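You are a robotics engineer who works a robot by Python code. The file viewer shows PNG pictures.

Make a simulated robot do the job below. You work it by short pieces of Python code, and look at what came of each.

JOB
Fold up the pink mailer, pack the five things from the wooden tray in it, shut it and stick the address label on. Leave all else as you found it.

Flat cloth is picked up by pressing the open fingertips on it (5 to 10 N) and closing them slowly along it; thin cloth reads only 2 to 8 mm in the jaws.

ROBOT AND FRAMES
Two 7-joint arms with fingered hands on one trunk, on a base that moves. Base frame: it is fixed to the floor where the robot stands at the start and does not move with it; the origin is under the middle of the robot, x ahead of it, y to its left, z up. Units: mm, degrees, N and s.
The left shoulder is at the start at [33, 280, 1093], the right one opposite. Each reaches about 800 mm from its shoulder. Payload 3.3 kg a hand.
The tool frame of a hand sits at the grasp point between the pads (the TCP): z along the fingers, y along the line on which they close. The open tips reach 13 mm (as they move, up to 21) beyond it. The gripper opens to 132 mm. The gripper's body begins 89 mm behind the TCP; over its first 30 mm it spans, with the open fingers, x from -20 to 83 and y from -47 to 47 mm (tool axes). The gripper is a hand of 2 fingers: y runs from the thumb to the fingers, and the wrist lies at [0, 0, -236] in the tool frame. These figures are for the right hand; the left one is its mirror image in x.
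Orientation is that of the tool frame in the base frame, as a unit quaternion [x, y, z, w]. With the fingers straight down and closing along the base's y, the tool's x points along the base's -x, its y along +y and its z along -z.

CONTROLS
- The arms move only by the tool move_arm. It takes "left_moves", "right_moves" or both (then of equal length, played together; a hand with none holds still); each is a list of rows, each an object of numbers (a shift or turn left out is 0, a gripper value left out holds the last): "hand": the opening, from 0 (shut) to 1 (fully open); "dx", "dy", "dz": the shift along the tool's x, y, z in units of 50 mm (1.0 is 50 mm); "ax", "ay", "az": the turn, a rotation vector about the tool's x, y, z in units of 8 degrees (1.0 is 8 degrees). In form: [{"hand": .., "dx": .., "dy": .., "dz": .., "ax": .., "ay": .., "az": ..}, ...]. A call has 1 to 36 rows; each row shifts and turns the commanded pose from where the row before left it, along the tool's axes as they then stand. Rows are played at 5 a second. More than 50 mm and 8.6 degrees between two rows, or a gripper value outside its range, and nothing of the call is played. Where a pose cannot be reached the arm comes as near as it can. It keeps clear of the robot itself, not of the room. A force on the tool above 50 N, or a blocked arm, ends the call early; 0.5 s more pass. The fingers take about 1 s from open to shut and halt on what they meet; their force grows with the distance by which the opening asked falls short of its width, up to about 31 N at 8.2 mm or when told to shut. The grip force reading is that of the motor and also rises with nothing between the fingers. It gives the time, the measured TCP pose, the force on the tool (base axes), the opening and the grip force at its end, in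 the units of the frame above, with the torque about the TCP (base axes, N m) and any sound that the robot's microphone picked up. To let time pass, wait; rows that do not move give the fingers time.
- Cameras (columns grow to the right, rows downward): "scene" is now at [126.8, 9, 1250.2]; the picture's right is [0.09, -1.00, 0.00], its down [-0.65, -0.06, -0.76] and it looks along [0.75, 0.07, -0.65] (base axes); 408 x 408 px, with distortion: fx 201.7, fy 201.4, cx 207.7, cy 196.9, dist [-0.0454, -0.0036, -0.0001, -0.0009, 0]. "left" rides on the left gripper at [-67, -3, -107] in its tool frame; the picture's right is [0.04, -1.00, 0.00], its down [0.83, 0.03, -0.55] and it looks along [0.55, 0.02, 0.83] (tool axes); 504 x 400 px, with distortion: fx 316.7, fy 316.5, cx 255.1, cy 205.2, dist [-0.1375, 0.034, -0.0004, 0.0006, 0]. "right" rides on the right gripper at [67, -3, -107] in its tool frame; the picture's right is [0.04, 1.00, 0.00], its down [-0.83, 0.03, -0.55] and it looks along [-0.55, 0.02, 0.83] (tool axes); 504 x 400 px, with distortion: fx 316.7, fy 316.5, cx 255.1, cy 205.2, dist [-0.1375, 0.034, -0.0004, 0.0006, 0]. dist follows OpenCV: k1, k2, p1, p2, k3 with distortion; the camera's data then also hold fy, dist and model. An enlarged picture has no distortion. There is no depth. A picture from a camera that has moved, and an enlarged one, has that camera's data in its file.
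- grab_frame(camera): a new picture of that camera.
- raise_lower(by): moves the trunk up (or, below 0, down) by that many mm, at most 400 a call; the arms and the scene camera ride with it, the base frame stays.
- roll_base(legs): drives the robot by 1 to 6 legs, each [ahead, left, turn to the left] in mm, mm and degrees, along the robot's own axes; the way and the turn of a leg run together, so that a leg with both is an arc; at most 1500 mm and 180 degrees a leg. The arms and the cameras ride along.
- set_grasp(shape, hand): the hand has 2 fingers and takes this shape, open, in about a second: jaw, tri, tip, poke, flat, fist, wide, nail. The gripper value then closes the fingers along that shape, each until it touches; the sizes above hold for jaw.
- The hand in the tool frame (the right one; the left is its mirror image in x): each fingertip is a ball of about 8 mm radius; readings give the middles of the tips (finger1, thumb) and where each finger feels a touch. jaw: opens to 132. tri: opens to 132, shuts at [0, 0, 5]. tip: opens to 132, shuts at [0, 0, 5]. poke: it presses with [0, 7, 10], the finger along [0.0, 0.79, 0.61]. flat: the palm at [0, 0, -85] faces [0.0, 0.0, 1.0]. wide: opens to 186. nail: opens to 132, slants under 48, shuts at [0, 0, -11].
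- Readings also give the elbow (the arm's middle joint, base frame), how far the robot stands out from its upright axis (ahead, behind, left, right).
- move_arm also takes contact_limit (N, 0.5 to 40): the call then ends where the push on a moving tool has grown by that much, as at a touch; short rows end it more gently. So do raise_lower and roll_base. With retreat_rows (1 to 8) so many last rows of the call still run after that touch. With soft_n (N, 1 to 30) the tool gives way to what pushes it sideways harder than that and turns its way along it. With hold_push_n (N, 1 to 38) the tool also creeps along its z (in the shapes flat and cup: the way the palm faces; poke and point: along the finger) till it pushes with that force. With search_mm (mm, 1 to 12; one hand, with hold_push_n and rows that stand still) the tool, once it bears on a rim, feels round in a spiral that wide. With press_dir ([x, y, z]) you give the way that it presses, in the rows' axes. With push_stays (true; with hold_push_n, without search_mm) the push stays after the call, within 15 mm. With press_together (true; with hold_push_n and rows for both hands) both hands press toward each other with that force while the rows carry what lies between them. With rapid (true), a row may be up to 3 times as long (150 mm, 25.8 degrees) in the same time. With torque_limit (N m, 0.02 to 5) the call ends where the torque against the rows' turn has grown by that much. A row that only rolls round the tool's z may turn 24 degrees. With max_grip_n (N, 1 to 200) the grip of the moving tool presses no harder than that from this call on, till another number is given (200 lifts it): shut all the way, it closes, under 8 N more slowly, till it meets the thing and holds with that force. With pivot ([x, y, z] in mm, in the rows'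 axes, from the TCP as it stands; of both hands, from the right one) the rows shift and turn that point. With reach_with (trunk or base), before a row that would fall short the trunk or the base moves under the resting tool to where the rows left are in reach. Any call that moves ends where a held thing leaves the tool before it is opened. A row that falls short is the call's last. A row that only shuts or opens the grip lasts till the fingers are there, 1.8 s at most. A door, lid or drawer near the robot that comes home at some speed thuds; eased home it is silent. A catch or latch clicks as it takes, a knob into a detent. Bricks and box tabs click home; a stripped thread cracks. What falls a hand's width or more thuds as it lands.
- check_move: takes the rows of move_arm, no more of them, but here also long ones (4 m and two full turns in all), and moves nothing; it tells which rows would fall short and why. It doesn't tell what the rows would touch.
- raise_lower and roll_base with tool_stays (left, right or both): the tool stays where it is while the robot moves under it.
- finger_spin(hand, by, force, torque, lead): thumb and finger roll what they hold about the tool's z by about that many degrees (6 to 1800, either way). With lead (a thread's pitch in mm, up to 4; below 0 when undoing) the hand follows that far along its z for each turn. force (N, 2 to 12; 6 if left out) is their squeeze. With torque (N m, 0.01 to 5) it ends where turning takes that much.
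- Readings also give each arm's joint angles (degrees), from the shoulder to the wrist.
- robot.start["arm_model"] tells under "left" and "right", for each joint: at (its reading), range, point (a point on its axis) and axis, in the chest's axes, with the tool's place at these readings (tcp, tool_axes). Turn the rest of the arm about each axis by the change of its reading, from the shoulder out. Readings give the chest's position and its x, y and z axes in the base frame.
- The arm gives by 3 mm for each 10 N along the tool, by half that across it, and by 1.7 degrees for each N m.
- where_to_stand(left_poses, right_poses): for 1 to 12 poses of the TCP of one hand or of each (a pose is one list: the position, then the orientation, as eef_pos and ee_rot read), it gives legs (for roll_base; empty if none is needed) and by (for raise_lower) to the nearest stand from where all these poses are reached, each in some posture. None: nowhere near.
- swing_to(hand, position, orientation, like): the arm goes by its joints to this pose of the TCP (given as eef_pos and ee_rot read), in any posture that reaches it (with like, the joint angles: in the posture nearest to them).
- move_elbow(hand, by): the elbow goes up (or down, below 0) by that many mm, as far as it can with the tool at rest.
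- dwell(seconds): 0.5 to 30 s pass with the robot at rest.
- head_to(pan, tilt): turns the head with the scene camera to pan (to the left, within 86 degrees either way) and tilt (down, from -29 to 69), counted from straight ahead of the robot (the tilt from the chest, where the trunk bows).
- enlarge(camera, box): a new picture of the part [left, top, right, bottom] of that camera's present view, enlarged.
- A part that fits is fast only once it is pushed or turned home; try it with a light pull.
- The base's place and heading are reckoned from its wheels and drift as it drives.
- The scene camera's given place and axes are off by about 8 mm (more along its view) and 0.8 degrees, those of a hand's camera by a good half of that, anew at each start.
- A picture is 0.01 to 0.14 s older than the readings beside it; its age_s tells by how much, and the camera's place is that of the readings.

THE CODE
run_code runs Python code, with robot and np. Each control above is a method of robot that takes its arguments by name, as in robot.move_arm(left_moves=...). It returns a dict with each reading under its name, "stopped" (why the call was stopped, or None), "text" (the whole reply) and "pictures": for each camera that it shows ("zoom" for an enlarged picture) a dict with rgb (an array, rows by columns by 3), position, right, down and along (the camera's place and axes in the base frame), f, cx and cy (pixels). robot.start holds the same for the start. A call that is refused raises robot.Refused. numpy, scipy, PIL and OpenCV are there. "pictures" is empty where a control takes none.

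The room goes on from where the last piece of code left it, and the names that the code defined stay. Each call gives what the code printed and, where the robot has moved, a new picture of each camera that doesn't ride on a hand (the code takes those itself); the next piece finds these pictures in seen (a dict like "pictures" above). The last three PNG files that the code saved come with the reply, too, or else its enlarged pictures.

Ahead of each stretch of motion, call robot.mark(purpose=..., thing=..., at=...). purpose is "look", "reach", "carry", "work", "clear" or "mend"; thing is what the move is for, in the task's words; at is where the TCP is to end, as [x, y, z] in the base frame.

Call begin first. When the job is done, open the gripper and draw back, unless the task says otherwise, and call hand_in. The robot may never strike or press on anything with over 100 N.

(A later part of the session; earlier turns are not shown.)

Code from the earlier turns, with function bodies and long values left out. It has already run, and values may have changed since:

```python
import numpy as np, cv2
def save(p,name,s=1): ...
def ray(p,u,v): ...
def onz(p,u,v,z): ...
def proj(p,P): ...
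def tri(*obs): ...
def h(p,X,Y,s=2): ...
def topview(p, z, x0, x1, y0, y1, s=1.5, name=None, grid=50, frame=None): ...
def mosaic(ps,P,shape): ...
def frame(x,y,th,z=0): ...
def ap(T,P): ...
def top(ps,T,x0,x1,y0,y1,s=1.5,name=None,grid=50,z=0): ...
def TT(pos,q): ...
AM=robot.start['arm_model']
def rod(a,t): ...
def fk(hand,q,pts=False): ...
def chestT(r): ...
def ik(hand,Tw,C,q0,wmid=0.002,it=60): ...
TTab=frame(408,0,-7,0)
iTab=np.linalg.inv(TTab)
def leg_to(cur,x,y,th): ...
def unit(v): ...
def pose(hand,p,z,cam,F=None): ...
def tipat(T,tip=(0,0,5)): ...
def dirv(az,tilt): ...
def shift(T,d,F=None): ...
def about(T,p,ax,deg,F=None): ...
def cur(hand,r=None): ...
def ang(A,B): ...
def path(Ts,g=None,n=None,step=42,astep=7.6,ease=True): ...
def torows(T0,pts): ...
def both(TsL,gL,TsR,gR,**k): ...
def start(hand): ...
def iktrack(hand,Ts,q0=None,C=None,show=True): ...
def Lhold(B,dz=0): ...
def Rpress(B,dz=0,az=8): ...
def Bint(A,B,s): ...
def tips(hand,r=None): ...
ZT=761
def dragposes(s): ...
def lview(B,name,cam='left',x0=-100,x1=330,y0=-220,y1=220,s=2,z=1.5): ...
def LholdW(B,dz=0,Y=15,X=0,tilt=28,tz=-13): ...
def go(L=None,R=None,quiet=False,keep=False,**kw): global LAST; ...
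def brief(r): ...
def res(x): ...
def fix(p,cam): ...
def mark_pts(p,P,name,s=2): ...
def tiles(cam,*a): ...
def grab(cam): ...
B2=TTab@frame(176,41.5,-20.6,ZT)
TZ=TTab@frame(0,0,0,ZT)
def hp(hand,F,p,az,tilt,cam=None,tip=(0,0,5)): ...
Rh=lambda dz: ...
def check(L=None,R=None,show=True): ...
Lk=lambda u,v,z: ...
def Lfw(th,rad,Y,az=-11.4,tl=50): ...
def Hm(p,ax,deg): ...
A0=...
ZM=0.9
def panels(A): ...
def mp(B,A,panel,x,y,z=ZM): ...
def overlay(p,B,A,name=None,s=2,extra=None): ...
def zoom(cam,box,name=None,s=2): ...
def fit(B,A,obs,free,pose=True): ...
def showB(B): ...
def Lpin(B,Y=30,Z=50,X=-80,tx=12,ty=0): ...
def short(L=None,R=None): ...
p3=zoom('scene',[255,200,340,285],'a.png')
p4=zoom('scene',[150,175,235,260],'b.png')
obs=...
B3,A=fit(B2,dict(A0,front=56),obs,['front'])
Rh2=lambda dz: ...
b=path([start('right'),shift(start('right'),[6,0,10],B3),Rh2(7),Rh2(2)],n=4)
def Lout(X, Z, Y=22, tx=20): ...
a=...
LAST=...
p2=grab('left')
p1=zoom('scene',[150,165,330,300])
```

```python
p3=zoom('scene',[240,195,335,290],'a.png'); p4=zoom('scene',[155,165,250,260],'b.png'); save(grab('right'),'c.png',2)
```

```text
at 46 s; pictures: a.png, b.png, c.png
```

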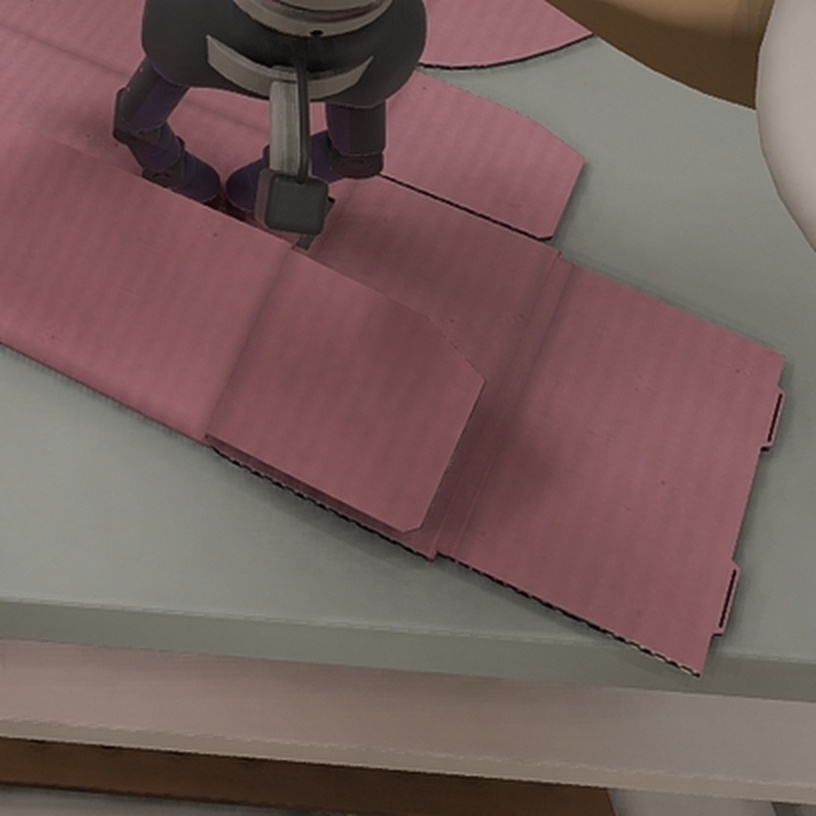

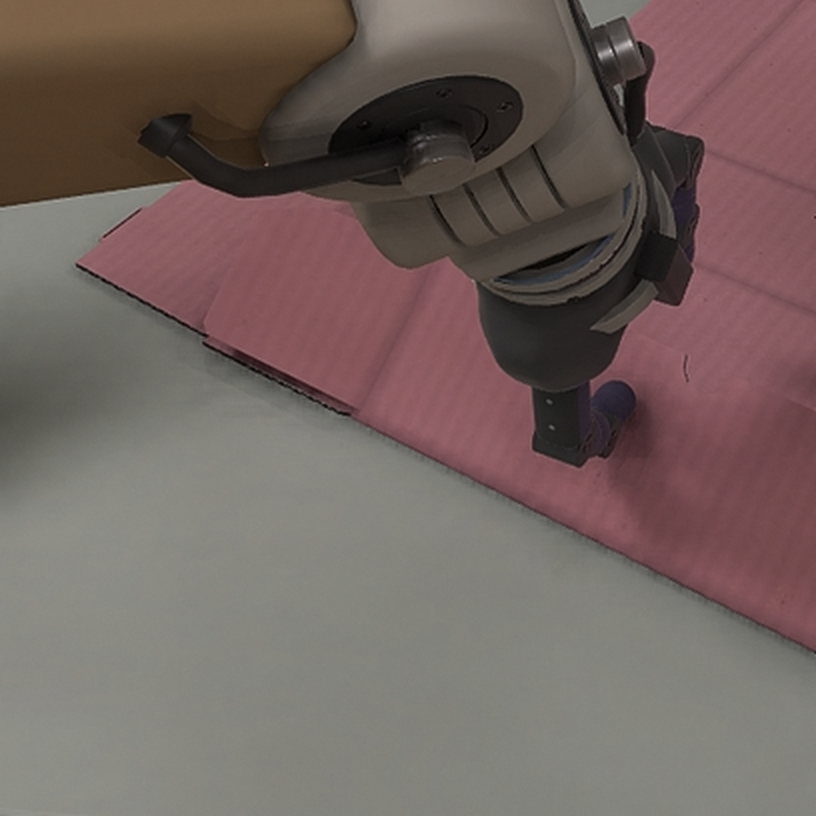

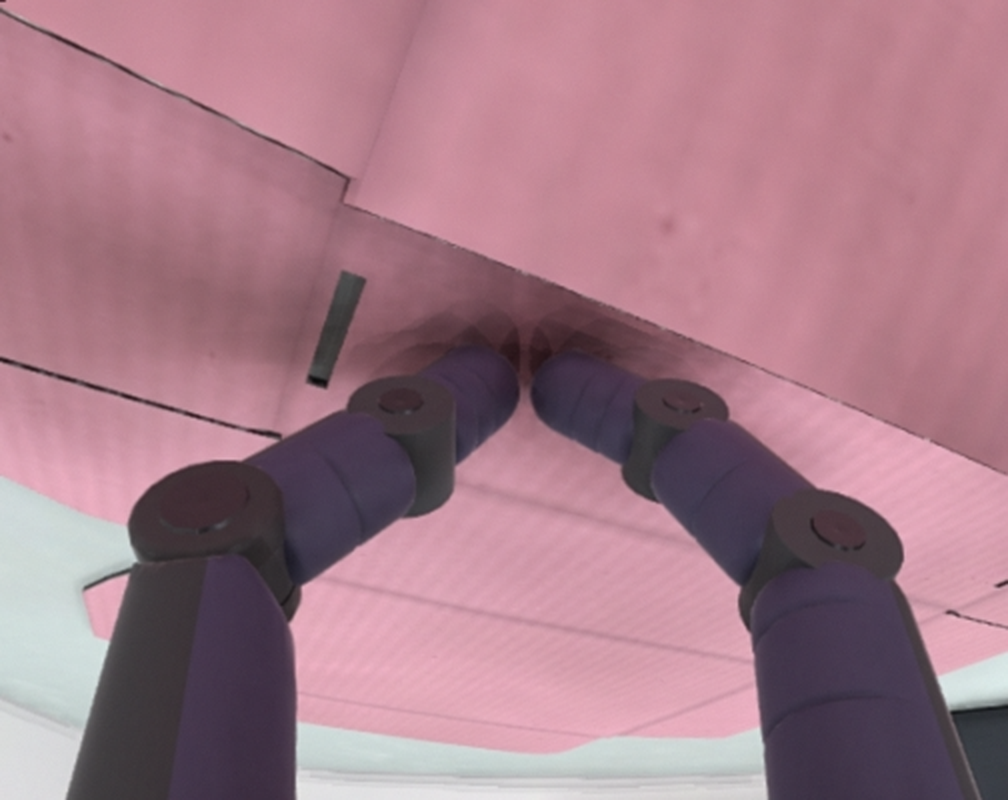

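```python
obs=[(p3,699,674,'inR',-73.8,-283.2),(p3,784,353,'inR',73.8,-283.2),(p4,77,263,'inL',-73.8,283.2),(p3,484,380,'earFR',-139.2,-197.8),(p3,292,246,'front',-156.4,-123.3),(p2,502,497,'front',-156.4,-11),(p2,507,427,'front',-156.4,11)]
B4,A=fit(B3,dict(A0,front=135),obs,['front','earFR'])
print(ap(np.linalg.inv(B4),tips('left')), B4[:3,:3].T@np.array(LAST['left_mean force']))
```

```text
res mm [1.7 0.7 1.2 1.3 1.8 1.6 1.5]
box at u,v [200.6  37.7] angle -29.9
{'front': np.float64(141.9), 'earFR': np.float64(9.9)}
[[-48.6  23.8  40.9]
 [  1.8  31.1  76.4]] [-10.9   2.6  14.3]
at 46 s; pictures: none, as the robot has not moved
```

```python
def Lout(X,Z,Y=22,tx=20,B=None,o=(0,33.2,6.6)):
    T=Lpin(B,Y,Z,X=X,tx=tx); return shift(T,T[:3,:3]@(np.array([0,0,5])-np.array(o)))
a=[(Lout(*p,B=B4),None) for p in ((-54,52,25,35),(-72,57,27,31),(-92,54,29,27),(-108,47,30,24),(-113,44,30,23))]
robot.mark(purpose='reach',thing='front wall of the pink mailer, as a handle',at=list(a[-1][0][:3,3]))
if check(a): go(a,None)
print(ap(np.linalg.inv(B4),tips('left')))
p2=grab('left'); overlay(p2,B4,dict(A0,front=80),'a.png'); p3=zoom('scene',[240,195,335,290],'b.png'); p4=zoom('scene',[155,165,250,260],'c.png')
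```

```text
OK
   left off target [ 1.6 -4.8 -7.1] 0.8
t 47.2 stopped: None
  L pos [563.4  83.3 816.9] uvz [144.1 101.6 816.9] F [ 0.3 -0.9 -0.1] w 50.3 gf 0.0 q [ 107   -7 -120   59  -50   11  -45] elb [-101  306 1144]
  R pos [586.  -74.  777.8] uvz [185.7 -51.8 777.8] F [-0.1 -3.1 18.4] w 2.1 gf 0.1 q [  97  -14 -138   25  -57   30   60] elb [-106 -102 1088]
   right_touch: [[5.1, 6.3, 13.7], [5.4, -11.0, 14.0]]
[[-109.9   27.9   36.3]
 [ -47.1   27.2   65. ]]
at 47 s; pictures: scene, a.png, b.png, c.png
```

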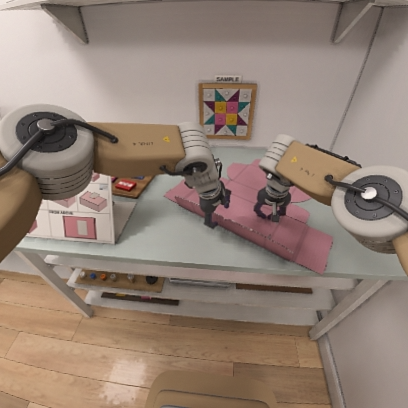

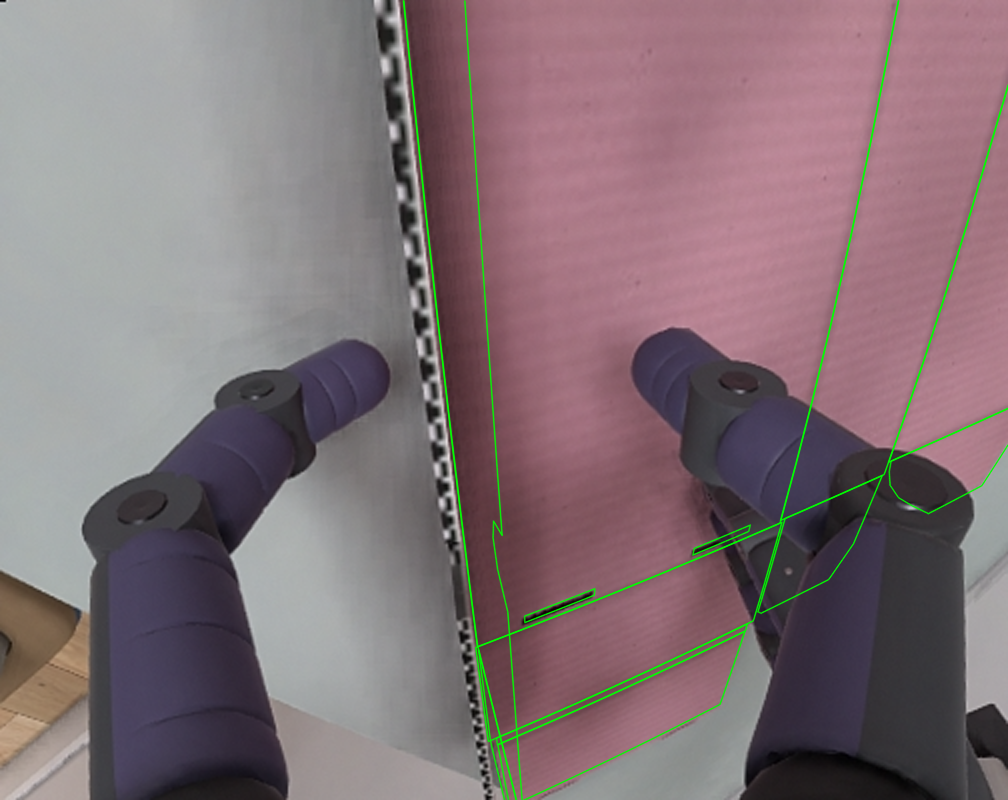

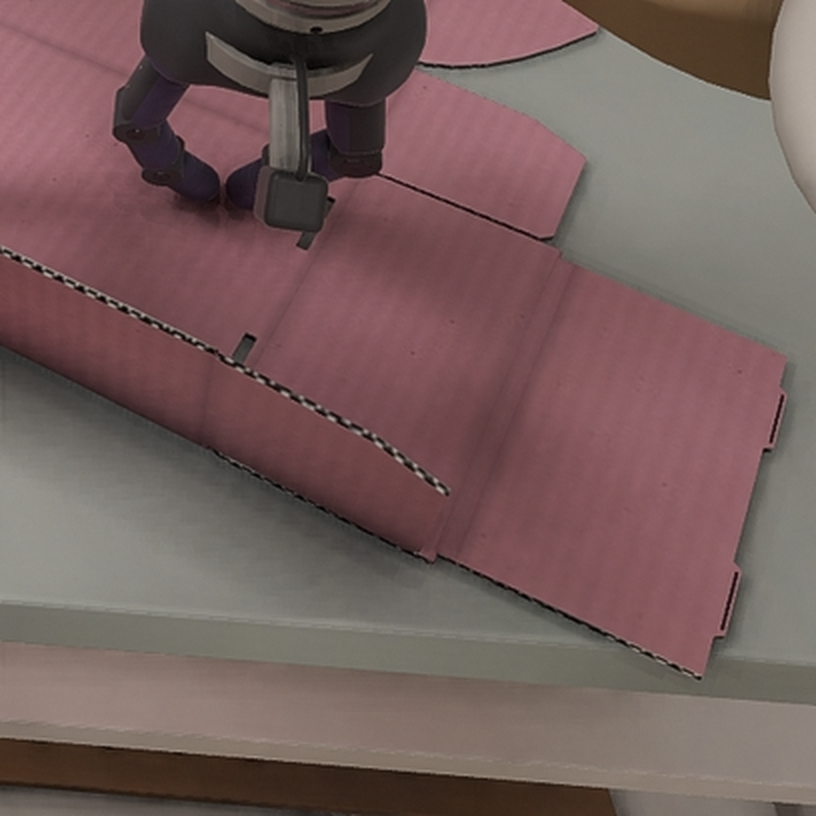

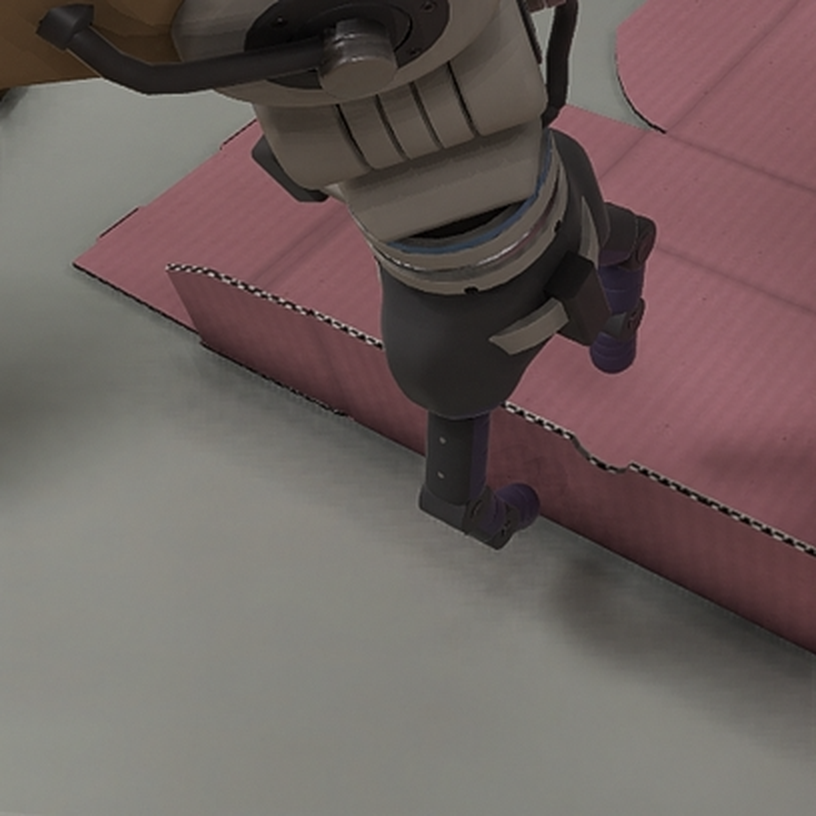

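```python
obs=[(p3,701,678,'inR',-73.8,-283.2),(p3,787,356,'inR',73.8,-283.2),(p4,74,263,'inL',-73.8,283.2),(p3,448,493,'earFR',-139.2,-197.8),(p4,167,268,'earFL',-139.2,197.8),(p4,573,436,'front',-156.4,11),(p4,632,466,'front',-156.4,-11),(p2,559,606,'base',-42.3,-119.2)]
B4,A=fit(B4,dict(A0,front=75),obs,['front','earFR','earFL'])
```

```text
res mm [1.1 0.7 0.3 0.3 0.3 0.4 0.7 0.6]
box at u,v [199.4  37.7] angle -29.9
{'front': np.float64(73.1), 'earFR': np.float64(-1.2), 'earFL': np.float64(-1.5)}
at 47 s; pictures: none, as the robot has not moved
```

```python
BB=TTab@frame(93,75,-90,ZT)
def Lp(B): return Lpin(B,22,50.6,X=-95.4,tx=17)
a=path([start('left'),Lp(B4)]+[Lp(Bint(B4,frame(*BB[:2,3],-97-6,ZT),s)) for s in (.25,.5,.75,1)]); print(len(a),short(a))
qL=iktrack('left',a[::3]+[a[-1]])
# right hand: pinch on the lid's near side, rolled with the back wall
def Rlid(B,th,Y=-104,r=102,lag=0,yaw=0):
    T=tipat(pose('right',[79.7+r,Y,ZM],[0,1,0],[1,0,0],B)); T=about(T,[79.7+r,Y,ZM],[0,-1,0],lag,B); T=about(T,[79.7+r,Y,ZM],[0,0,1],yaw,B)
    return about(T,[79.7,0,ZM],[0,-1,0],th,B)
rng=np.random.default_rng(0); C=chestT(LAST); rg=np.array(AM['right']['range']); sols=[]
for i in range(60):
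    q,e=ik('right',Rlid(BB,0),C,rng.uniform(rg[:,0],rg[:,1]),it=100)
    if e<0.5: sols.append(q)
for q in sorted(sols,key=lambda q:q[0]): print(q.round().astype(int),ap(iTab@C,fk('right',q,True)[1][3]).round())
```

```text
11 OK
    [ 107  -10 -121   55  -53   17  -46] 0.0 elb [-103  295 1146]
    [ 109   -3 -125   61  -47   25  -65] 0.0 elb [ -98  332 1158]
    [ 110   -1 -133   57  -39   37  -87] 0.0 elb [ -97  345 1158]
    [ 108   -5 -142   46  -32   53 -106] 0.0 elb [ -96  327 1144]
    [ 107   -6 -144   44  -30   56 -108] 0.0 elb [ -96  323 1141]
[-28 -22   4 110 -16  10 160] [-505.  -82.  850.]
[-28 -22   5 110 -17  10 160] [-504.  -79.  851.]
[-28 -22   5 110 -17  10 160] [-504.  -79.  851.]
[-28  -9 -11 110   4  11 168] [-511. -138.  835.]
[-26  -3 -18 110  14  10 171] [-506. -165.  829.]
[-26  -3 -18 110  14  10 171] [-506. -167.  829.]
[-26  -2 -19 110  15  10 171] [-505. -168.  828.]
[-26  -2 -19 110  15  10 171] [-505. -168.  828.]
[-26  -2 -19 110  15  10 171] [-505. -168.  828.]
[-26  -2 -19 110  15  10 172] [-505. -169.  828.]
[-26  -2 -19 110  15  10 172] [-505. -169.  828.]
[-26  -2 -19 110  15  10 172] [-505. -169.  828.]
[-26  -2 -19 110  15  10 172] [-505. -169.  828.]
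[  -4   23  -62  106   64    0 -172] [-410. -278.  817.]
[  -4   23  -62  106   64    0 -172] [-410. -278.  817.]
[  -4   23  -62  106   64    0 -172] [-410. -278.  817.]
[  -4   23  -63  106   64    0 -171] [-409. -279.  817.]
[  -4   23  -63  106   64    0 -171] [-408. -279.  817.]
[  -2   24  -66  105   67   -1 -171] [-401. -282.  817.]
[  10   26  -84  103   82   -7 -166] [-354. -294.  823.]
[  11   26  -85  103   83   -8 -166] [-350. -294.  824.]
[  11   26  -85  103   83   -8 -166] [-349. -294.  824.]
at 47 s; pictures: scene
```

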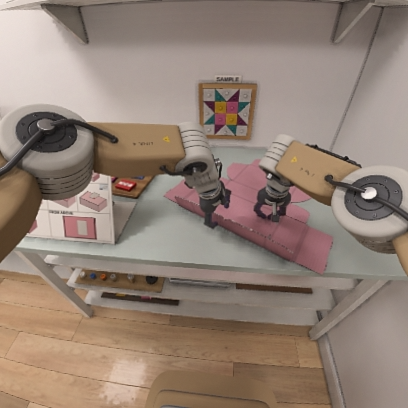

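```python
robot.mark(purpose='reach',thing='front wall of the pink mailer, as a handle',at=list(Lp(B4)[:3,3]))
a=path([start('left'),Lp(B4)],[.27,.1],n=3); a+=[(a[-1][0],0.0)]
go(a,None); print(LAST['left_fingertips'],ap(np.linalg.inv(B4),tips('left')))
pre=shift(Rlid(BB,0),[-115,0,0],TTab)
b=path([start('right'),shift(start('right'),[-25,-15,70],TTab),pose('right',[10,-120,130],dirv(5,50),[-.5,-.6,-.6],TZ),shift(about(pre,pre[:3,3],[0,1,0],12,None),[-10,0,55],TTab),pre],[.02,.1,.3,.4,.4])
print(len(b),short(None,b)); iktrack('right',b[::2]);
```

```text
left off target [-2.3  0.  -0.3] 0.3
t 49.2 stopped: None
  L pos [543.9  88.9 816.1] uvz [124.1 104.8 816.1] F [ 0.4 -0.6  0.3] w 10.1 gf 31.0 q [ 108  -12 -122   53  -55   21  -47] elb [-106  287 1147]
  R pos [586.1 -73.7 777.7] uvz [185.8 -51.4 777.7] F [ 0.1 -2.4 19.4] w 3.0 gf 0.0 q [  97  -14 -137   25  -57   30   60] elb [-108 -100 1089]
   left_touch: [[-1.0, 0.0, 0.1], [-0.1, -3.3, 2.1]] | right_touch: [[4.5, 7.9, 14.1], [5.3, -11.0, 13.9]]
[[0.7, 5.0, 1.4], [-0.1, -8.2, 1.6]] [[-103.1   19.9   52.3]
 [ -90.4   20.7   55.9]]
20 right hand would fall short: row 10, 11, 12, 13, 14, 15, 16, 17, 18, 19, 20 (row 10: joint 3, 4 at its end (1 is at the shoulder)
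    [ 101  -11 -130   30  -62   25   57] 0.0 elb [-103 -115 1112]
    [ 109    5 -111   63  -72    4   61] 0.0 elb [-101 -193 1164]
    [ 114   17 -108   95  -73  -11   67] 0.0 elb [-114 -253 1184]
    [ 117   24 -110  120  -75  -25   73] 0.0 elb [-129 -286 1196]
    [ 119   24 -115  141  -82  -40   83] 0.0 elb [-132 -287 1203]
    [ 126   -4 -131  144  -84  -40  105] 34.7 elb [-132 -150 1235]
    [ 129  -22 -130  144  -84  -26  110] 67.7 elb [-161  -60 1231]
    [ 128  -22 -125  144  -84  -20   97] 107.3 elb [-160  -58 1228]
    [ 122  -22 -129  144  -84  -27   84] 141.4 elb [-147  -60 1205]
    [ 112  -22 -146  144  -84  -51   85] 172.0 elb [-128  -66 1157]
at 49 s; pictures: scene
```

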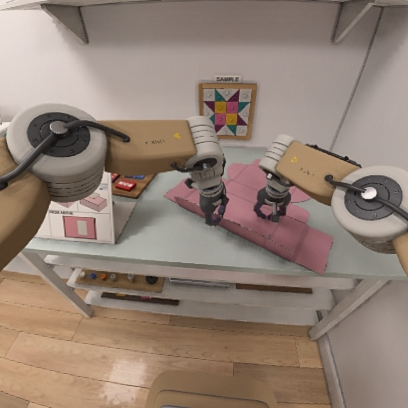

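```python
robot.mark(purpose='clear',thing='floor of the pink mailer',at=list(shift(start('right'),[-30,-25,95],TTab)[:3,3]))
go(None,path([start('right'),shift(start('right'),[-5,0,40],TTab),shift(start('right'),[-30,-25,95],TTab)],n=3),quiet=True)
relL=np.linalg.inv(B4)@cur('left')
Bt=frame(*BB[:2,3],-97-2,ZT)
a=path([start('left')]+[Bint(B4,Bt,s)@relL for s in (.25,.5,.75,1)],astep=6)
robot.mark(purpose='carry',thing='pink mailer blank: turn it so that the lid overhangs the table edge',at=list(a[-1][0][:3,3]))
if check(a): go(a,None)
print(LAST['left_moment'])
p2=grab('left'); overlay(p2,Bt,A,'a.png'); p1=zoom('scene',[150,165,380,395]); overlay(p1,Bt,A,'b.png');
```

```text
OK
   left off target [-1.7  1.3 -0.9] 0.3
t 54.4 stopped: None
  L pos [545.1 155.9 815.7] uvz [117.1 171.4 815.7] F [-0.3 -1.1  0.7] w 9.9 gf 31.6 q [ 109   -1 -133   52  -42   46 -111] elb [ -94  341 1151]
  R pos [549.1 -95.  864.7] uvz [151.6 -77.1 864.7] F [ 0.  -0.3 -0.8] w 2.7 gf 0.0 q [ 111    4 -114   56  -72   14   61] elb [-105 -185 1176]
   left_touch: [[-0.3, 0.4, 0.8], [0.8, -2.9, 1.5]]
[-0.04, 0.04, 0.1]
at 54 s; pictures: scene, a.png, b.png
```

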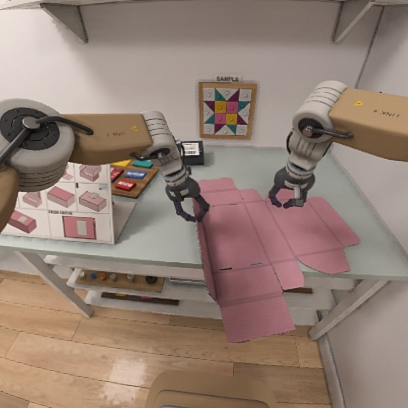

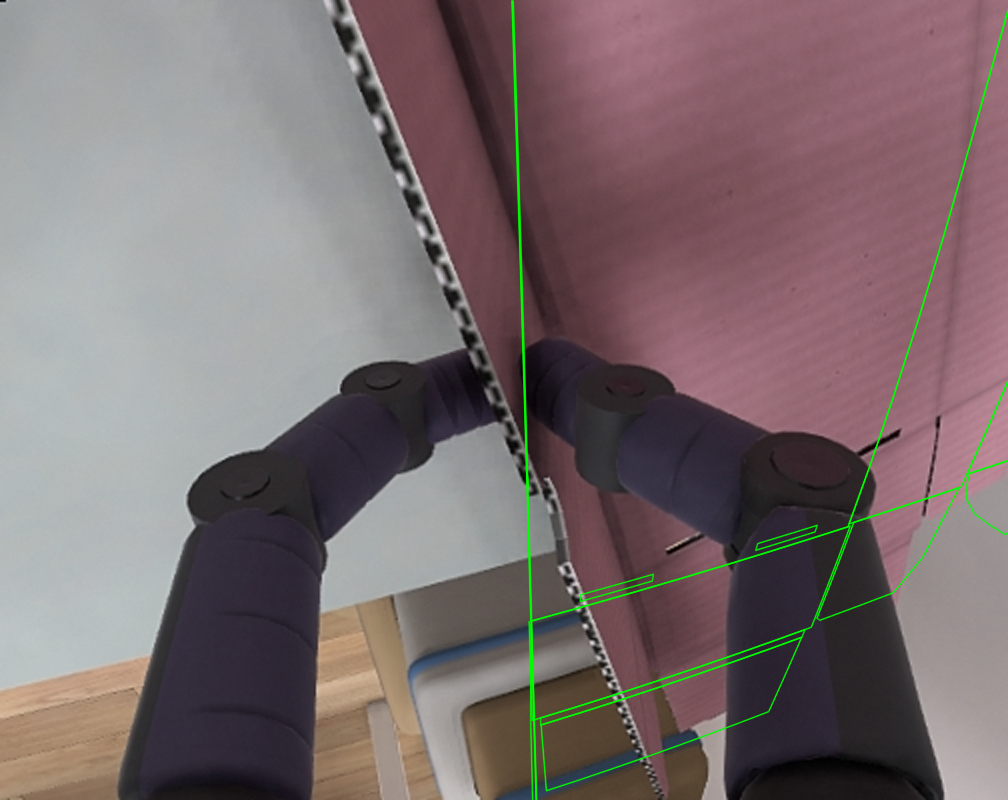

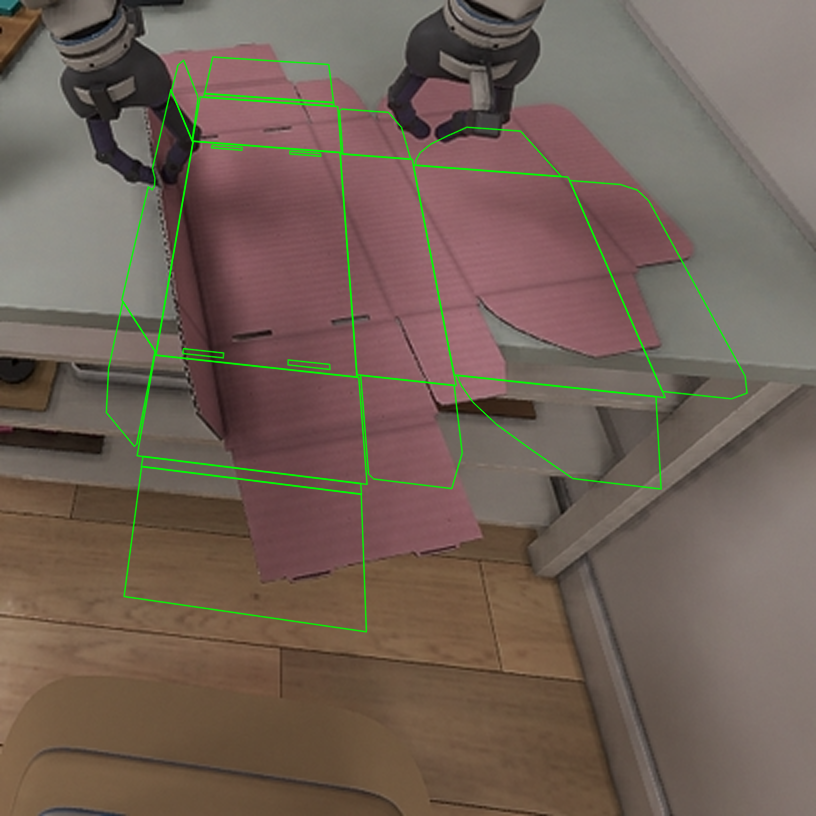

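```python
obs=[(p1,252,336,'base',-42.3,-119.2),(p1,350,320,'base',42.3,-119.2),(p1,277,128,'base',42.3,119.2),(p1,660,347,'wingR',281.5,-181.6),(p1,638,267,'lid',311.5,-114.8)]
B5,_=fit(Bt@frame(0,30,20),A,obs,[])
print(ap(np.linalg.inv(B5),tips('left')))
pin=ap(np.linalg.inv(B5),tips('left').mean(0))
tgt=ap(BB,pin); T=cur('left'); dth=-90-np.degrees(np.arctan2((iTab@B5)[1,0],(iTab@B5)[0,0])); print(dth,tgt-tips('left').mean(0))
T1=about(T,tips('left').mean(0),[0,0,1],dth-1); T1=shift(T1,tgt-tips('left').mean(0))
T2=about(T,tips('left').mean(0),T[:3,2],-(dth-1)); T2=shift(T2,tgt-tips('left').mean(0))
print(short(path([T,T1])),short(path([T,T2])))
```

```text
res mm [1.  0.7 2.1 2.3 3.3]
box at u,v [120.1  69.2] angle -76.0
{}
[[-104.3   22.4   51.9]
 [ -91.9   19.7   55.6]]
-14.035246940196302 [-2.2  3.9  0. ]
OK OK
at 54 s; pictures: scene
```

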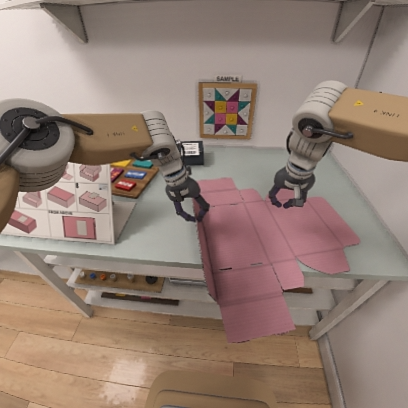

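```python
a=path([start('left'),T1],n=4); go(a,None)
p1=zoom('scene',[170,175,380,385]); overlay(p1,BB,A,'b.png');
```

```text
left off target [1.3 0.4 1.8] 0.5
t 55.6 stopped: None
  L pos [544.7 160.  817.5] uvz [116.2 175.5 817.5] F [ 0.3 -0.4 -0.1] w 9.9 gf 31.2 q [ 108   -6 -143   44  -35   58 -122] elb [-100  324 1145]
  R pos [549.1 -95.  864.7] uvz [151.6 -77.1 864.7] F [ 1.1 -0.3  0.7] w 2.7 gf 0.0 q [ 111    4 -114   56  -72   14   61] elb [-105 -185 1176]
   left_touch: [[-0.8, 1.8, 0.6], [0.0, -3.1, 1.7]]
at 56 s; pictures: scene, b.png
```

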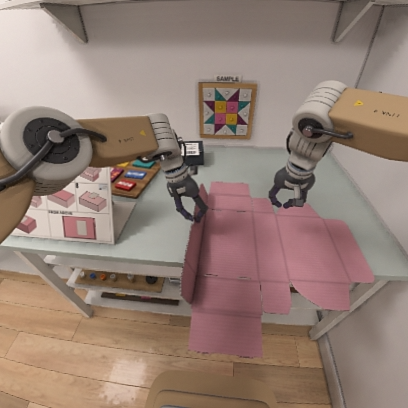

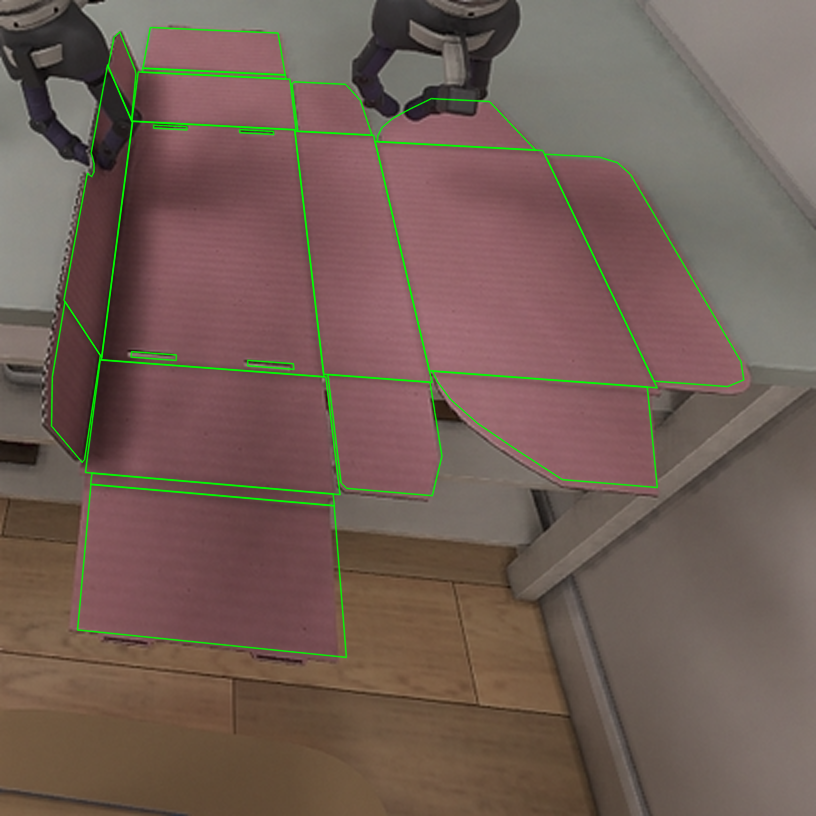

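```python
B5=BB@frame(-1.5,-1,-0.5)
Lh=lambda dz:Lpin(B5,-40,12+dz,X=-5,tx=14)
a=path([start('left'),shift(start('left'),[0,0,6]),Lpin(B5,12,98,X=-92,tx=16),Lpin(B5,-20,92,X=-45,tx=15),Lh(45),Lh(3)],[0,.17,.19,.1,.04,.035])
robot.mark(purpose='reach',thing='floor of the pink mailer: hold it down',at=list(Lh(0)[:3,3]))
if check(a): go(a,None)
C=chestT(LAST); q0=np.array(LAST['right_joint angles'])
pre=shift(Rlid(B5,0),[-110,0,30],TTab)
for qs in ([-28,-5,-10,110,5,11,165],[-20,10,-35,110,35,10,170]):
    q1,e=ik('right',pre,C,qs); print(q1,e)
    for s in np.linspace(0,1,9):
        T,P,_=fk('right',q0+(q1-q0)*s,True); W=np.linalg.inv(TZ)@C
        print('  tcp',ap(W,T[:3,3]).round(),'z',(W@T)[:3,2].round(2),'cam',ap(W@T,[67,0,-107]).round(),'wrist',ap(W,P[5]).round(),'elb',ap(W,P[3]).round())
```

```text
OK
   left off target [-2.4  0.7  0.7] 0.5
t 57.7 stopped: None
  L pos [467.4  76.8 781.6] uvz [ 49.6  83.5 781.6] F [0.1 0.3 0.6] w 7.5 gf 0.0 q [ 106   -9 -124   61  -48   31  -99] elb [-102  300 1143]
  R pos [548.9 -95.2 864.8] uvz [151.5 -77.3 864.8] F [-0.3  0.1 -0.2] w 2.7 gf 0.1 q [ 112    4 -114   56  -72   14   61] elb [-105 -185 1176]
[-51.8  -6.2 -16.3 123.8   4.6  21.3 164.7] 0.00551985293986589
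  tcp [149. -77. 107.] z [ 0.3 -0.  -1. ] cam [ 56. -66. 191.] wrist [ 85. -70. 334.] elb [-101. -184.  411.]
  tcp [ 21.  74. -18.] z [-0.1  0.3 -0.9] cam [-38.  48.  91.] wrist [ 37.  -3. 205.] elb [ -91. -176.  314.]
  tcp [-128.  203.  -31.] z [-0.4  0.6 -0.7] cam [-144.  141.   78.] wrist [-41.  51. 128.] elb [-114. -169.  219.]
  tcp [-224.  288.   44.] z [-0.5  0.9 -0.2] cam [-206.  194.  127.] wrist [-115.   85.   97.] elb [-167. -163.  137.]
  tcp [-232.  313.  143.] z [-0.3  0.9  0.2] cam [-203.  197.  183.] wrist [-168.   92.   89.] elb [-243. -158.   77.]
  tcp [-171.  275.  198.] z [0.1 0.9 0.5] cam [-160.  149.  197.] wrist [-202.   73.   80.] elb [-336. -154.   45.]
  tcp [-99. 181. 179.] z [0.6 0.6 0.5] cam [-129.   61.  154.] wrist [-236.   29.   60.] elb [-435. -151.   47.]
  tcp [-76.  46. 104.] z [0.9 0.3 0.3] cam [-152.  -52.   82.] wrist [-289.  -32.   37.] elb [-528. -149.   81.]
  tcp [-129. -104.   31.] z [ 1. -0.  0.] cam [-236. -170.   31.] wrist [-365. -102.   31.] elb [-605. -148.  146.]
[-40.7  13.8 -40.6 123.   38.9  19.4 171.1] 0.002750450746499664
  tcp [149. -77. 107.] z [ 0.3 -0.  -1. ] cam [ 56. -66. 191.] wrist [ 85. -70. 334.] elb [-101. -184.  411.]
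  tcp [ 50.  56. -17.] z [ 0.   0.3 -0.9] cam [-16.  32.  88.] wrist [ 49. -23. 206.] elb [ -90. -189.  319.]
  tcp [-73. 174. -49.] z [-0.2  0.7 -0.7] cam [-105.  117.   59.] wrist [-17.  16. 118.] elb [-109. -194.  229.]
  tcp [-160.  255.   -5.] z [-0.3  0.9 -0.3] cam [-164.  167.   85.] wrist [-90.  42.  70.] elb [-155. -200.  149.]
  tcp [-182.  283.   68.] z [-0.1  1.   0.1] cam [-175.  171.  126.] wrist [-154.   49.   49.] elb [-224. -207.   87.]
  tcp [-150.  251.  118.] z [0.2 0.9 0.3] cam [-154.  127.  140.] wrist [-205.   35.   39.] elb [-309. -214.   50.]
  tcp [-104.  165.  118.] z [0.6 0.7 0.4] cam [-140.   44.  115.] wrist [-251.    2.   31.] elb [-401. -222.   42.]
  tcp [-89.  40.  77.] z [0.9 0.4 0.2] cam [-165.  -61.   67.] wrist [-303.  -46.   25.] elb [-490. -230.   63.]
  tcp [-129. -104.   31.] z [ 1. -0.  0.] cam [-236. -170.   31.] wrist [-365. -102.   31.] elb [-569. -239.  112.]
at 58 s; pictures: scene
```

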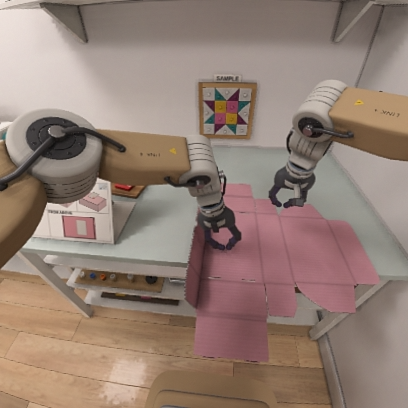

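```python
def manifold(hand,T,q,C,sign=1,n=120,step=3):
    rg=np.array(AM[hand]['range']); out=[]; q=np.array(q,float); prev=None
    for i in range(n):
        Tq,P,Ax=fk(hand,q,True); J=np.vstack([np.cross(Ax,Tq[:3,3]-P).T,200*Ax.T]); nv=np.linalg.svd(J)[2][-1]
        if prev is None:
            dz=(fk(hand,q+nv,True)[1][3]-P[3])[2]; nv*=np.sign(dz)*sign
        elif nv@prev<0: nv=-nv
        prev=nv; q2=q+nv*step
        if (q2<rg[:,0]+.5).any() or (q2>rg[:,1]-.5).any(): break
        q,e=ik(hand,T,C,q2); out.append(q)
    return out
C=chestT(LAST); W=np.linalg.inv(TZ)@C
ms=manifold('right',cur('right'),LAST['right_joint angles'],C,-1)
for q in ms[::6]+ms[-1:]: print(q.round().astype(int),ap(W,fk('right',q,True)[1][3]).round())
```

```text
[ 110    3 -113   54  -73   13   59] [-100. -182.  406.]
[ 106    4 -102   49  -80    5   53] [ -96. -182.  390.]
[104   4 -96  47 -83   0  50] [ -95. -182.  383.]
at 58 s; pictures: none, as the robot has not moved
```

```python
Q1=pose('right',[190,-75,135],dirv(5,72),[0,-.7,-.7],TZ)
b=path([start('right'),Q1],[.02,.3]); print(len(b),short(None,b)); q=iktrack('right',b,show=False); print(q)
ms=manifold('right',Q1,q,C,-1)
for q in ms[::6]+ms[-1:]: print(q.round().astype(int),ap(W,fk('right',q,True)[1][3]).round())
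pre=shift(Rlid(B5,0),[-75,0,0],TTab)
b2=path([Q1,pose('right',[-20,-100,95],dirv(2,80),[0,-.9,-.4],TZ),shift(pre,[-15,0,45],TTab),pre,Rlid(B5,0)])
for i in (len(ms)*2//3,len(ms)-1): print(i); iktrack('right',b2[::2]+b2[-1:],q0=ms[i])
```

```text
12 OK
[ 117.1   10.2 -144.6  105.4  -24.1  -60.4   31.3]
[ 116   12 -143  105  -24  -61   29] [-108. -233.  423.]
[ 111   19 -135  106  -21  -62   16] [-108. -266.  399.]
[ 106   25 -127  106  -17  -64    3] [-112. -292.  372.]
[  99   29 -119  106  -12  -65  -10] [-117. -312.  343.]
[  92   33 -111  106   -7  -65  -23] [-125. -326.  314.]
[  84   35 -103  106   -1  -65  -36] [-133. -334.  284.]
[ 76  36 -94 106   4 -65 -48] [-143. -337.  255.]
[ 68  35 -85 106  10 -65 -60] [-153. -336.  225.]
[ 60  34 -76 106  15 -64 -73] [-165. -329.  196.]
[ 53  31 -67 106  19 -63 -85] [-178. -316.  167.]
[ 45  26 -58 106  22 -62 -97] [-192. -298.  139.]
[  39   20  -48  105   24  -60 -110] [-207. -272.  113.]
[  33   13  -39  105   26  -58 -122] [-223. -240.   92.]
[  28    5  -30  105   26  -56 -135] [-239. -202.   78.]
[  25   -4  -22  105   24  -54 -147] [-253. -159.   72.]
[  23  -14  -13  106   22  -52 -158] [-264. -114.   76.]
[  22  -22   -5  106   20  -50 -168] [-271.  -76.   86.]
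64
    [  41   26  -60  111   37  -63 -113] 0.0 elb [-206 -297  886]
    [  31   23  -71  127   84  -52 -163] 0.0 elb [-248 -278  849]
    [  15   27  -76  137   84  -31 -172] 9.1 elb [-323 -299  829]
    [   4   34  -86  133   84   -7 -172] 21.6 elb [-379 -326  835]
    [  -6   32  -85  118   84   11 -172] 26.9 elb [-424 -317  833]
    [  -2   26  -82  108   84    3 -172] 1.8 elb [-405 -293  820]
    [   6   25  -78  104   78   -5 -169] 0.0 elb [-369 -288  818]
    [   6   25  -78  104   78   -5 -169] 0.0 elb [-369 -288  818]
95
    [  16  -22   -8  112   21  -50 -171] 0.0 elb [-296  -78  837]
    [   6    2  -35  129   47  -47 -172] 0.0 elb [-350 -184  803]
    [  15   27  -76  137   84  -31 -172] 9.1 elb [-323 -299  829]
    [   4   34  -86  133   84   -7 -172] 21.6 elb [-379 -326  835]
    [  -6   32  -85  118   84   11 -172] 26.9 elb [-424 -317  833]
    [  -2   26  -82  108   84    3 -172] 1.8 elb [-405 -293  820]
    [   6   25  -78  104   78   -5 -169] 0.0 elb [-369 -288  818]
    [   6   25  -78  104   78   -5 -169] 0.0 elb [-369 -288  818]
at 58 s; pictures: scene
```

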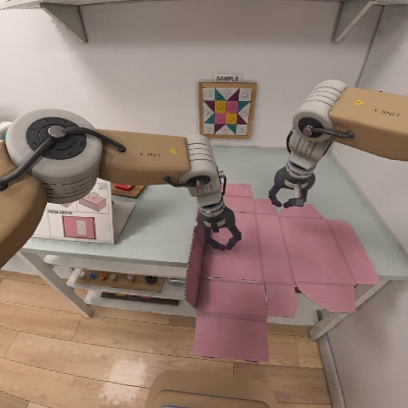

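```python
def Rlid(B,th,Y=-104,r=128,lag=0):
    T=tipat(pose('right',[79.7+r,Y,ZM],[0,1,0],[-1,0,0],B)); T=about(T,[79.7+r,Y,ZM],[0,-1,0],lag,B)
    return about(T,[79.7,0,ZM],[0,-1,0],th,B)
Q1=pose('right',[170,-85,140],dirv(3,70),[0,.35,-.9],TZ)
b=path([start('right'),Q1],[.02,.3]); print(len(b),short(None,b)); q=iktrack('right',b,show=False); print(q)
ms=manifold('right',Q1,q,C,-1)
for q in ms[::12]+ms[-1:]: print(q.round().astype(int),ap(W,fk('right',q,True)[1][3]).round())
pre=shift(Rlid(B5,0),[-85,0,0],TTab)
b2=path([Q1,pose('right',[-10,-115,105],dirv(2,78),[0,.8,-.5],TZ),shift(pre,[-10,0,55],TTab),pre,Rlid(B5,0)]+[Rlid(B5,t) for t in (30,60,90,115,136)])
i=int(np.argmin([abs(ap(W,fk('right',q,True)[1][3])[2]-100) for q in ms[:85]])); print(i); iktrack('right',b2[::3]+b2[-1:],q0=ms[i]);
```

```text
9 OK
[ 105.4   26.3 -120.5  110.6  -35.3  -65.9   83.1]
[ 104   27 -119  111  -35  -66   81] [-115. -302.  368.]
[  90   35 -103  111  -24  -69   55] [-130. -334.  310.]
[ 76  38 -89 112  -9 -71  30] [-147. -346.  257.]
[ 63  36 -77 112   7 -71   4] [-165. -341.  208.]
[ 50  31 -64 111  23 -69 -23] [-185. -318.  159.]
[ 38  21 -50 111  34 -66 -50] [-210. -274.  112.]
[ 28   6 -34 110  38 -62 -75] [-240. -202.   77.]
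[ 22 -14 -17 111  35 -56 -99] [-267. -112.   75.]
[  21  -21  -11  111   33  -55 -106] [-274.  -81.   83.]
63
    [ 34  20 -52 116  47 -65 -59] 0.0 elb [-226 -269  860]
    [ 15  21 -62 138  81 -45 -71] 0.0 elb [-313 -270  821]
    [ -4  31 -73 143  77 -14 -41] 0.0 elb [-413 -314  830]
    [-13  33 -78 128  79   9  -4] 0.0 elb [-453 -325  844]
    [  0  29 -71 107  73  -2  12] 0.0 elb [-390 -307  825]
    [  3  29 -73 118  75  -7 -19] 0.0 elb [-380 -308  826]
    [  5  24 -75 128  78 -10 -56] 0.0 elb [-371 -283  816]
    [  6  14 -76 129  80 -11 -91] 0.0 elb [-364 -232  804]
    [   7    3  -78  123   82  -10 -119] 0.0 elb [-358 -177  802]
    [   8   -5  -80  111   82   -8 -138] 0.0 elb [-355 -135  807]
    [   9  -11  -81   96   83   -6 -150] 0.0 elb [-353 -105  814]
    [   9  -12  -81   94   83   -5 -152] 0.0 elb [-353 -101  816]
at 58 s; pictures: scene
```

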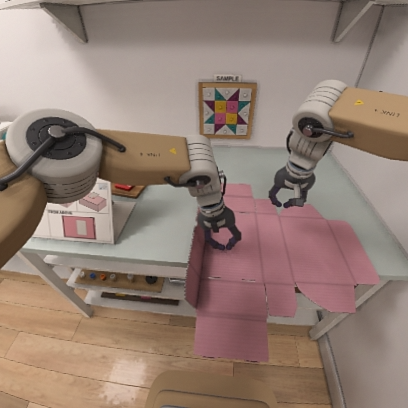

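```python
def Rbk(th,rad,Y,psi,tl,off=9.5,B=None):
    B=B5 if B is None else B
    a=np.radians(th)-np.arcsin(off/rad)
    return hp('right',B,[79.7+rad*np.cos(a),Y,rad*np.sin(a)+ZM],90+psi,tl)
for tl0 in (90,80,70):
    Ts=[start('right'),hp('right',TZ,[40,-120,110],20,45),hp('right',TZ,[-85,-130,55],35,70),hp('right',TZ,[-95,-135,-18],40,tl0),Rbk(-4,100,-104,40,tl0),Rbk(15,100,-104,45,tl0),Rbk(45,80,-98,55,80),Rbk(90,62,-90,58,72),Rbk(123,60,-85,58,65)]
    b=path(Ts); print(tl0,len(b),short(None,b))
iktrack('right',b[1::3]);
```

```text
90 21 right hand would fall short: row 8, 9, 10 (row 8: joint 4 at its end (1 is at the shoulder)
80 21 right hand would fall short: row 8, 9, 10, 11 (row 8: joint 3, 4 at its end (1 is at the shoulder)
70 20 right hand would fall short: row 8, 9, 10 (row 8: joint 4 at its end (1 is at the shoulder)
    [ 113   20 -109   87  -68   -2   67] 0.0 elb [-113 -264 1179]
    [ 113   42 -109  126  -59  -28   63] 0.0 elb [-160 -367 1162]
    [  83   78 -114  144    0  -38  -10] 19.9 elb [-300 -469 1066]
    [  50   73 -128  132   50   -7  -54] 0.0 elb [-321 -462 1008]
    [  58   61 -122  118   41  -13  -39] 0.0 elb [-263 -434  986]
    [  68   63 -121  116   31    4  -34] 0.0 elb [-251 -438 1013]
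    [  82   49 -118  121    9  -19  -19] 0.0 elb [-181 -394 1038]
at 58 s; pictures: scene
```

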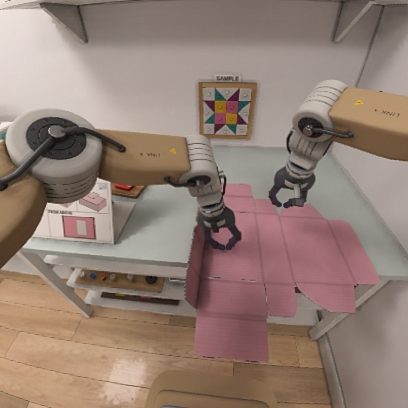

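```python
Lh=lambda dz:Lpin(B5,-40,13+dz,X=-12,tx=27)
Q1=hp('right',TZ,[175,-75,135],10,68)
a,b=both([start('left'),Lh(1)],[.035,.035],[start('right'),Q1],[.02,.02])
q=iktrack('right',b,show=False); ms=manifold('right',Q1,q,C,-1); el=np.array([ap(W,fk('right',q,True)[1][3]) for q in ms]); print(q,el[:,1].min(),el[:,2].min())
robot.mark(purpose='reach',thing='back wall of the pink mailer',at=list(Rbk(-4,100,-104,40,90)[:3,3]))
if check(a,b):
    go(a,b); go([(start('left'),None)]*4,None,hold_push_n=15,push_stays=True)
    print(ap(np.linalg.inv(B5),tips('left')))
```

```text
[ 108.2   29.9 -127.   111.4  -16.2  -57.7   43.8] -356.77643621817765 68.31561238381329
OK
   left off target [ 0.4 -2.   0.8] 0.5
   right off target [-2.   0.1 -2. ] 0.2
t 60.0 stopped: None
  L pos [471.2  82.1 780.3] uvz [ 52.7  89.2 780.3] F [ 0.2 -0.6  2.8] w 7.6 gf 0.1 q [ 102    5 -119   72  -38   24 -102] elb [ -92  370 1125]
  R pos [565.9 -95.9 895.9] uvz [168.4 -75.9 895.9] F [ 0.9 -0.7  0.5] w 2.7 gf 0.0 q [ 108   30 -127  112  -15  -59   43] elb [-129 -317 1148]
   left_touch: [[0.3, 13.8, 11.9], -]
   left off target [ 1.1 -2.1 -3.1] 0.1
t 61.3 stopped: None
  L pos [472.3  80.  777.2] uvz [ 54.1  87.2 777.2] F [ 0.2  4.5 12.1] w 7.7 gf 0.1 q [ 101    4 -119   71  -38   24 -102] elb [ -90  368 1126]
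  R pos [567.  -95.8 895.6] uvz [169.5 -75.7 895.6] F [ 0.8 -0.3 -0.6] w 2.7 gf 0.0 q [ 108   30 -128  112  -15  -58   43] elb [-129 -316 1145]
   left_mean force: [0.29, 3.5, 9.03] | left_touch: [[0.0, 10.9, 10.1], -] | right_mean force: [0.13, 0.21, 0.29]
[[-16.3 -37.6   9.7]
 [  1.8 -37.9  17.5]]
at 61 s; pictures: scene
```

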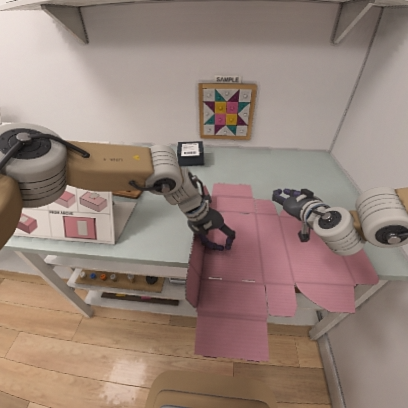

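```python
r=robot.move_elbow(hand='right',by=-295); LAST=r; brief(r)
Ts=[start('right'),hp('right',TZ,[20,-110,100],18,75),hp('right',TZ,[-70,-115,50],25,82),hp('right',TZ,[-100,-125,0],30,88),hp('right',TZ,[-75,-130,-24],36,92)]
b=path(Ts); print(len(b),short(None,b)); q=iktrack('right',b)
b2=path([Ts[-1],Rbk(-6,100,-104,40,92),Rbk(15,100,-104,45,90),Rbk(45,80,-98,55,80),Rbk(90,62,-90,58,72),Rbk(123,60,-85,58,65)]); print(short(None,b+b2)); iktrack('right',b2,q0=q);
p1=zoom('scene',[170,175,380,385]); overlay(p1,B5,A,'b.png');
```

```text
t 63.6 stopped: None
  L pos [472.9  78.1 779.8] uvz [ 54.9  85.4 779.8] F [ 0.1  1.5 16.7] w 7.3 gf 0.1 q [ 102    4 -119   71  -38   24 -102] elb [ -89  366 1118]
  R pos [566.3 -97.4 897.1] uvz [169.  -77.4 897.1] F [-0.5  0.8  0. ] w 2.7 gf 0.1 q [ 29  14 -27 112   0 -64 -65] elb [-241 -247  847]
   left_touch: [[-0.4, 12.3, 11.8], -]
10 OK
    [ 25  15 -25 117  -3 -63 -64] 0.0 elb [-260 -256  838]
    [ 16  20 -22 126  -6 -60 -62] 0.0 elb [-302 -277  827]
    [  6  24 -20 133  -5 -55 -62] 0.0 elb [-349 -299  825]
    [ -5  27 -18 138  -1 -47 -66] 0.0 elb [-400 -315  829]
    [-17  30 -16 140   2 -34 -69] 0.0 elb [-453 -328  844]
    [-29  32 -14 139   4 -19 -72] 0.0 elb [-499 -338  867]
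    [-36  34 -13 133   5  -3 -74] 0.0 elb [-525 -345  887]
    [-38  35 -14 121   4  16 -74] 0.0 elb [-530 -349  894]
    [-32  36 -15 110   1  26 -72] 0.0 elb [-506 -352  882]
    [-26  36 -16 103  -2  31 -70] 0.0 elb [-484 -353  871]
OK
    [-19  35 -19 101  -4  28 -70] 0.0 elb [-458 -347  857]
    [-12  34 -21  98  -7  26 -69] 0.0 elb [-428 -342  847]
    [-11  40 -18 106 -12  21 -62] 0.0 elb [-419 -371  866]
    [ -6  46 -18 112 -18  13 -56] 0.0 elb [-398 -391  882]
    [  2  48 -21 115 -25   6 -50] 0.0 elb [-366 -397  889]
    [ 13  44 -26 119 -33  -6 -44] 0.0 elb [-327 -384  884]
    [ 22  40 -31 120 -40 -17 -38] 0.0 elb [-293 -366  880]
    [ 26  37 -34 119 -44 -21 -35] 0.0 elb [-275 -354  879]
at 64 s; pictures: scene, b.png
```

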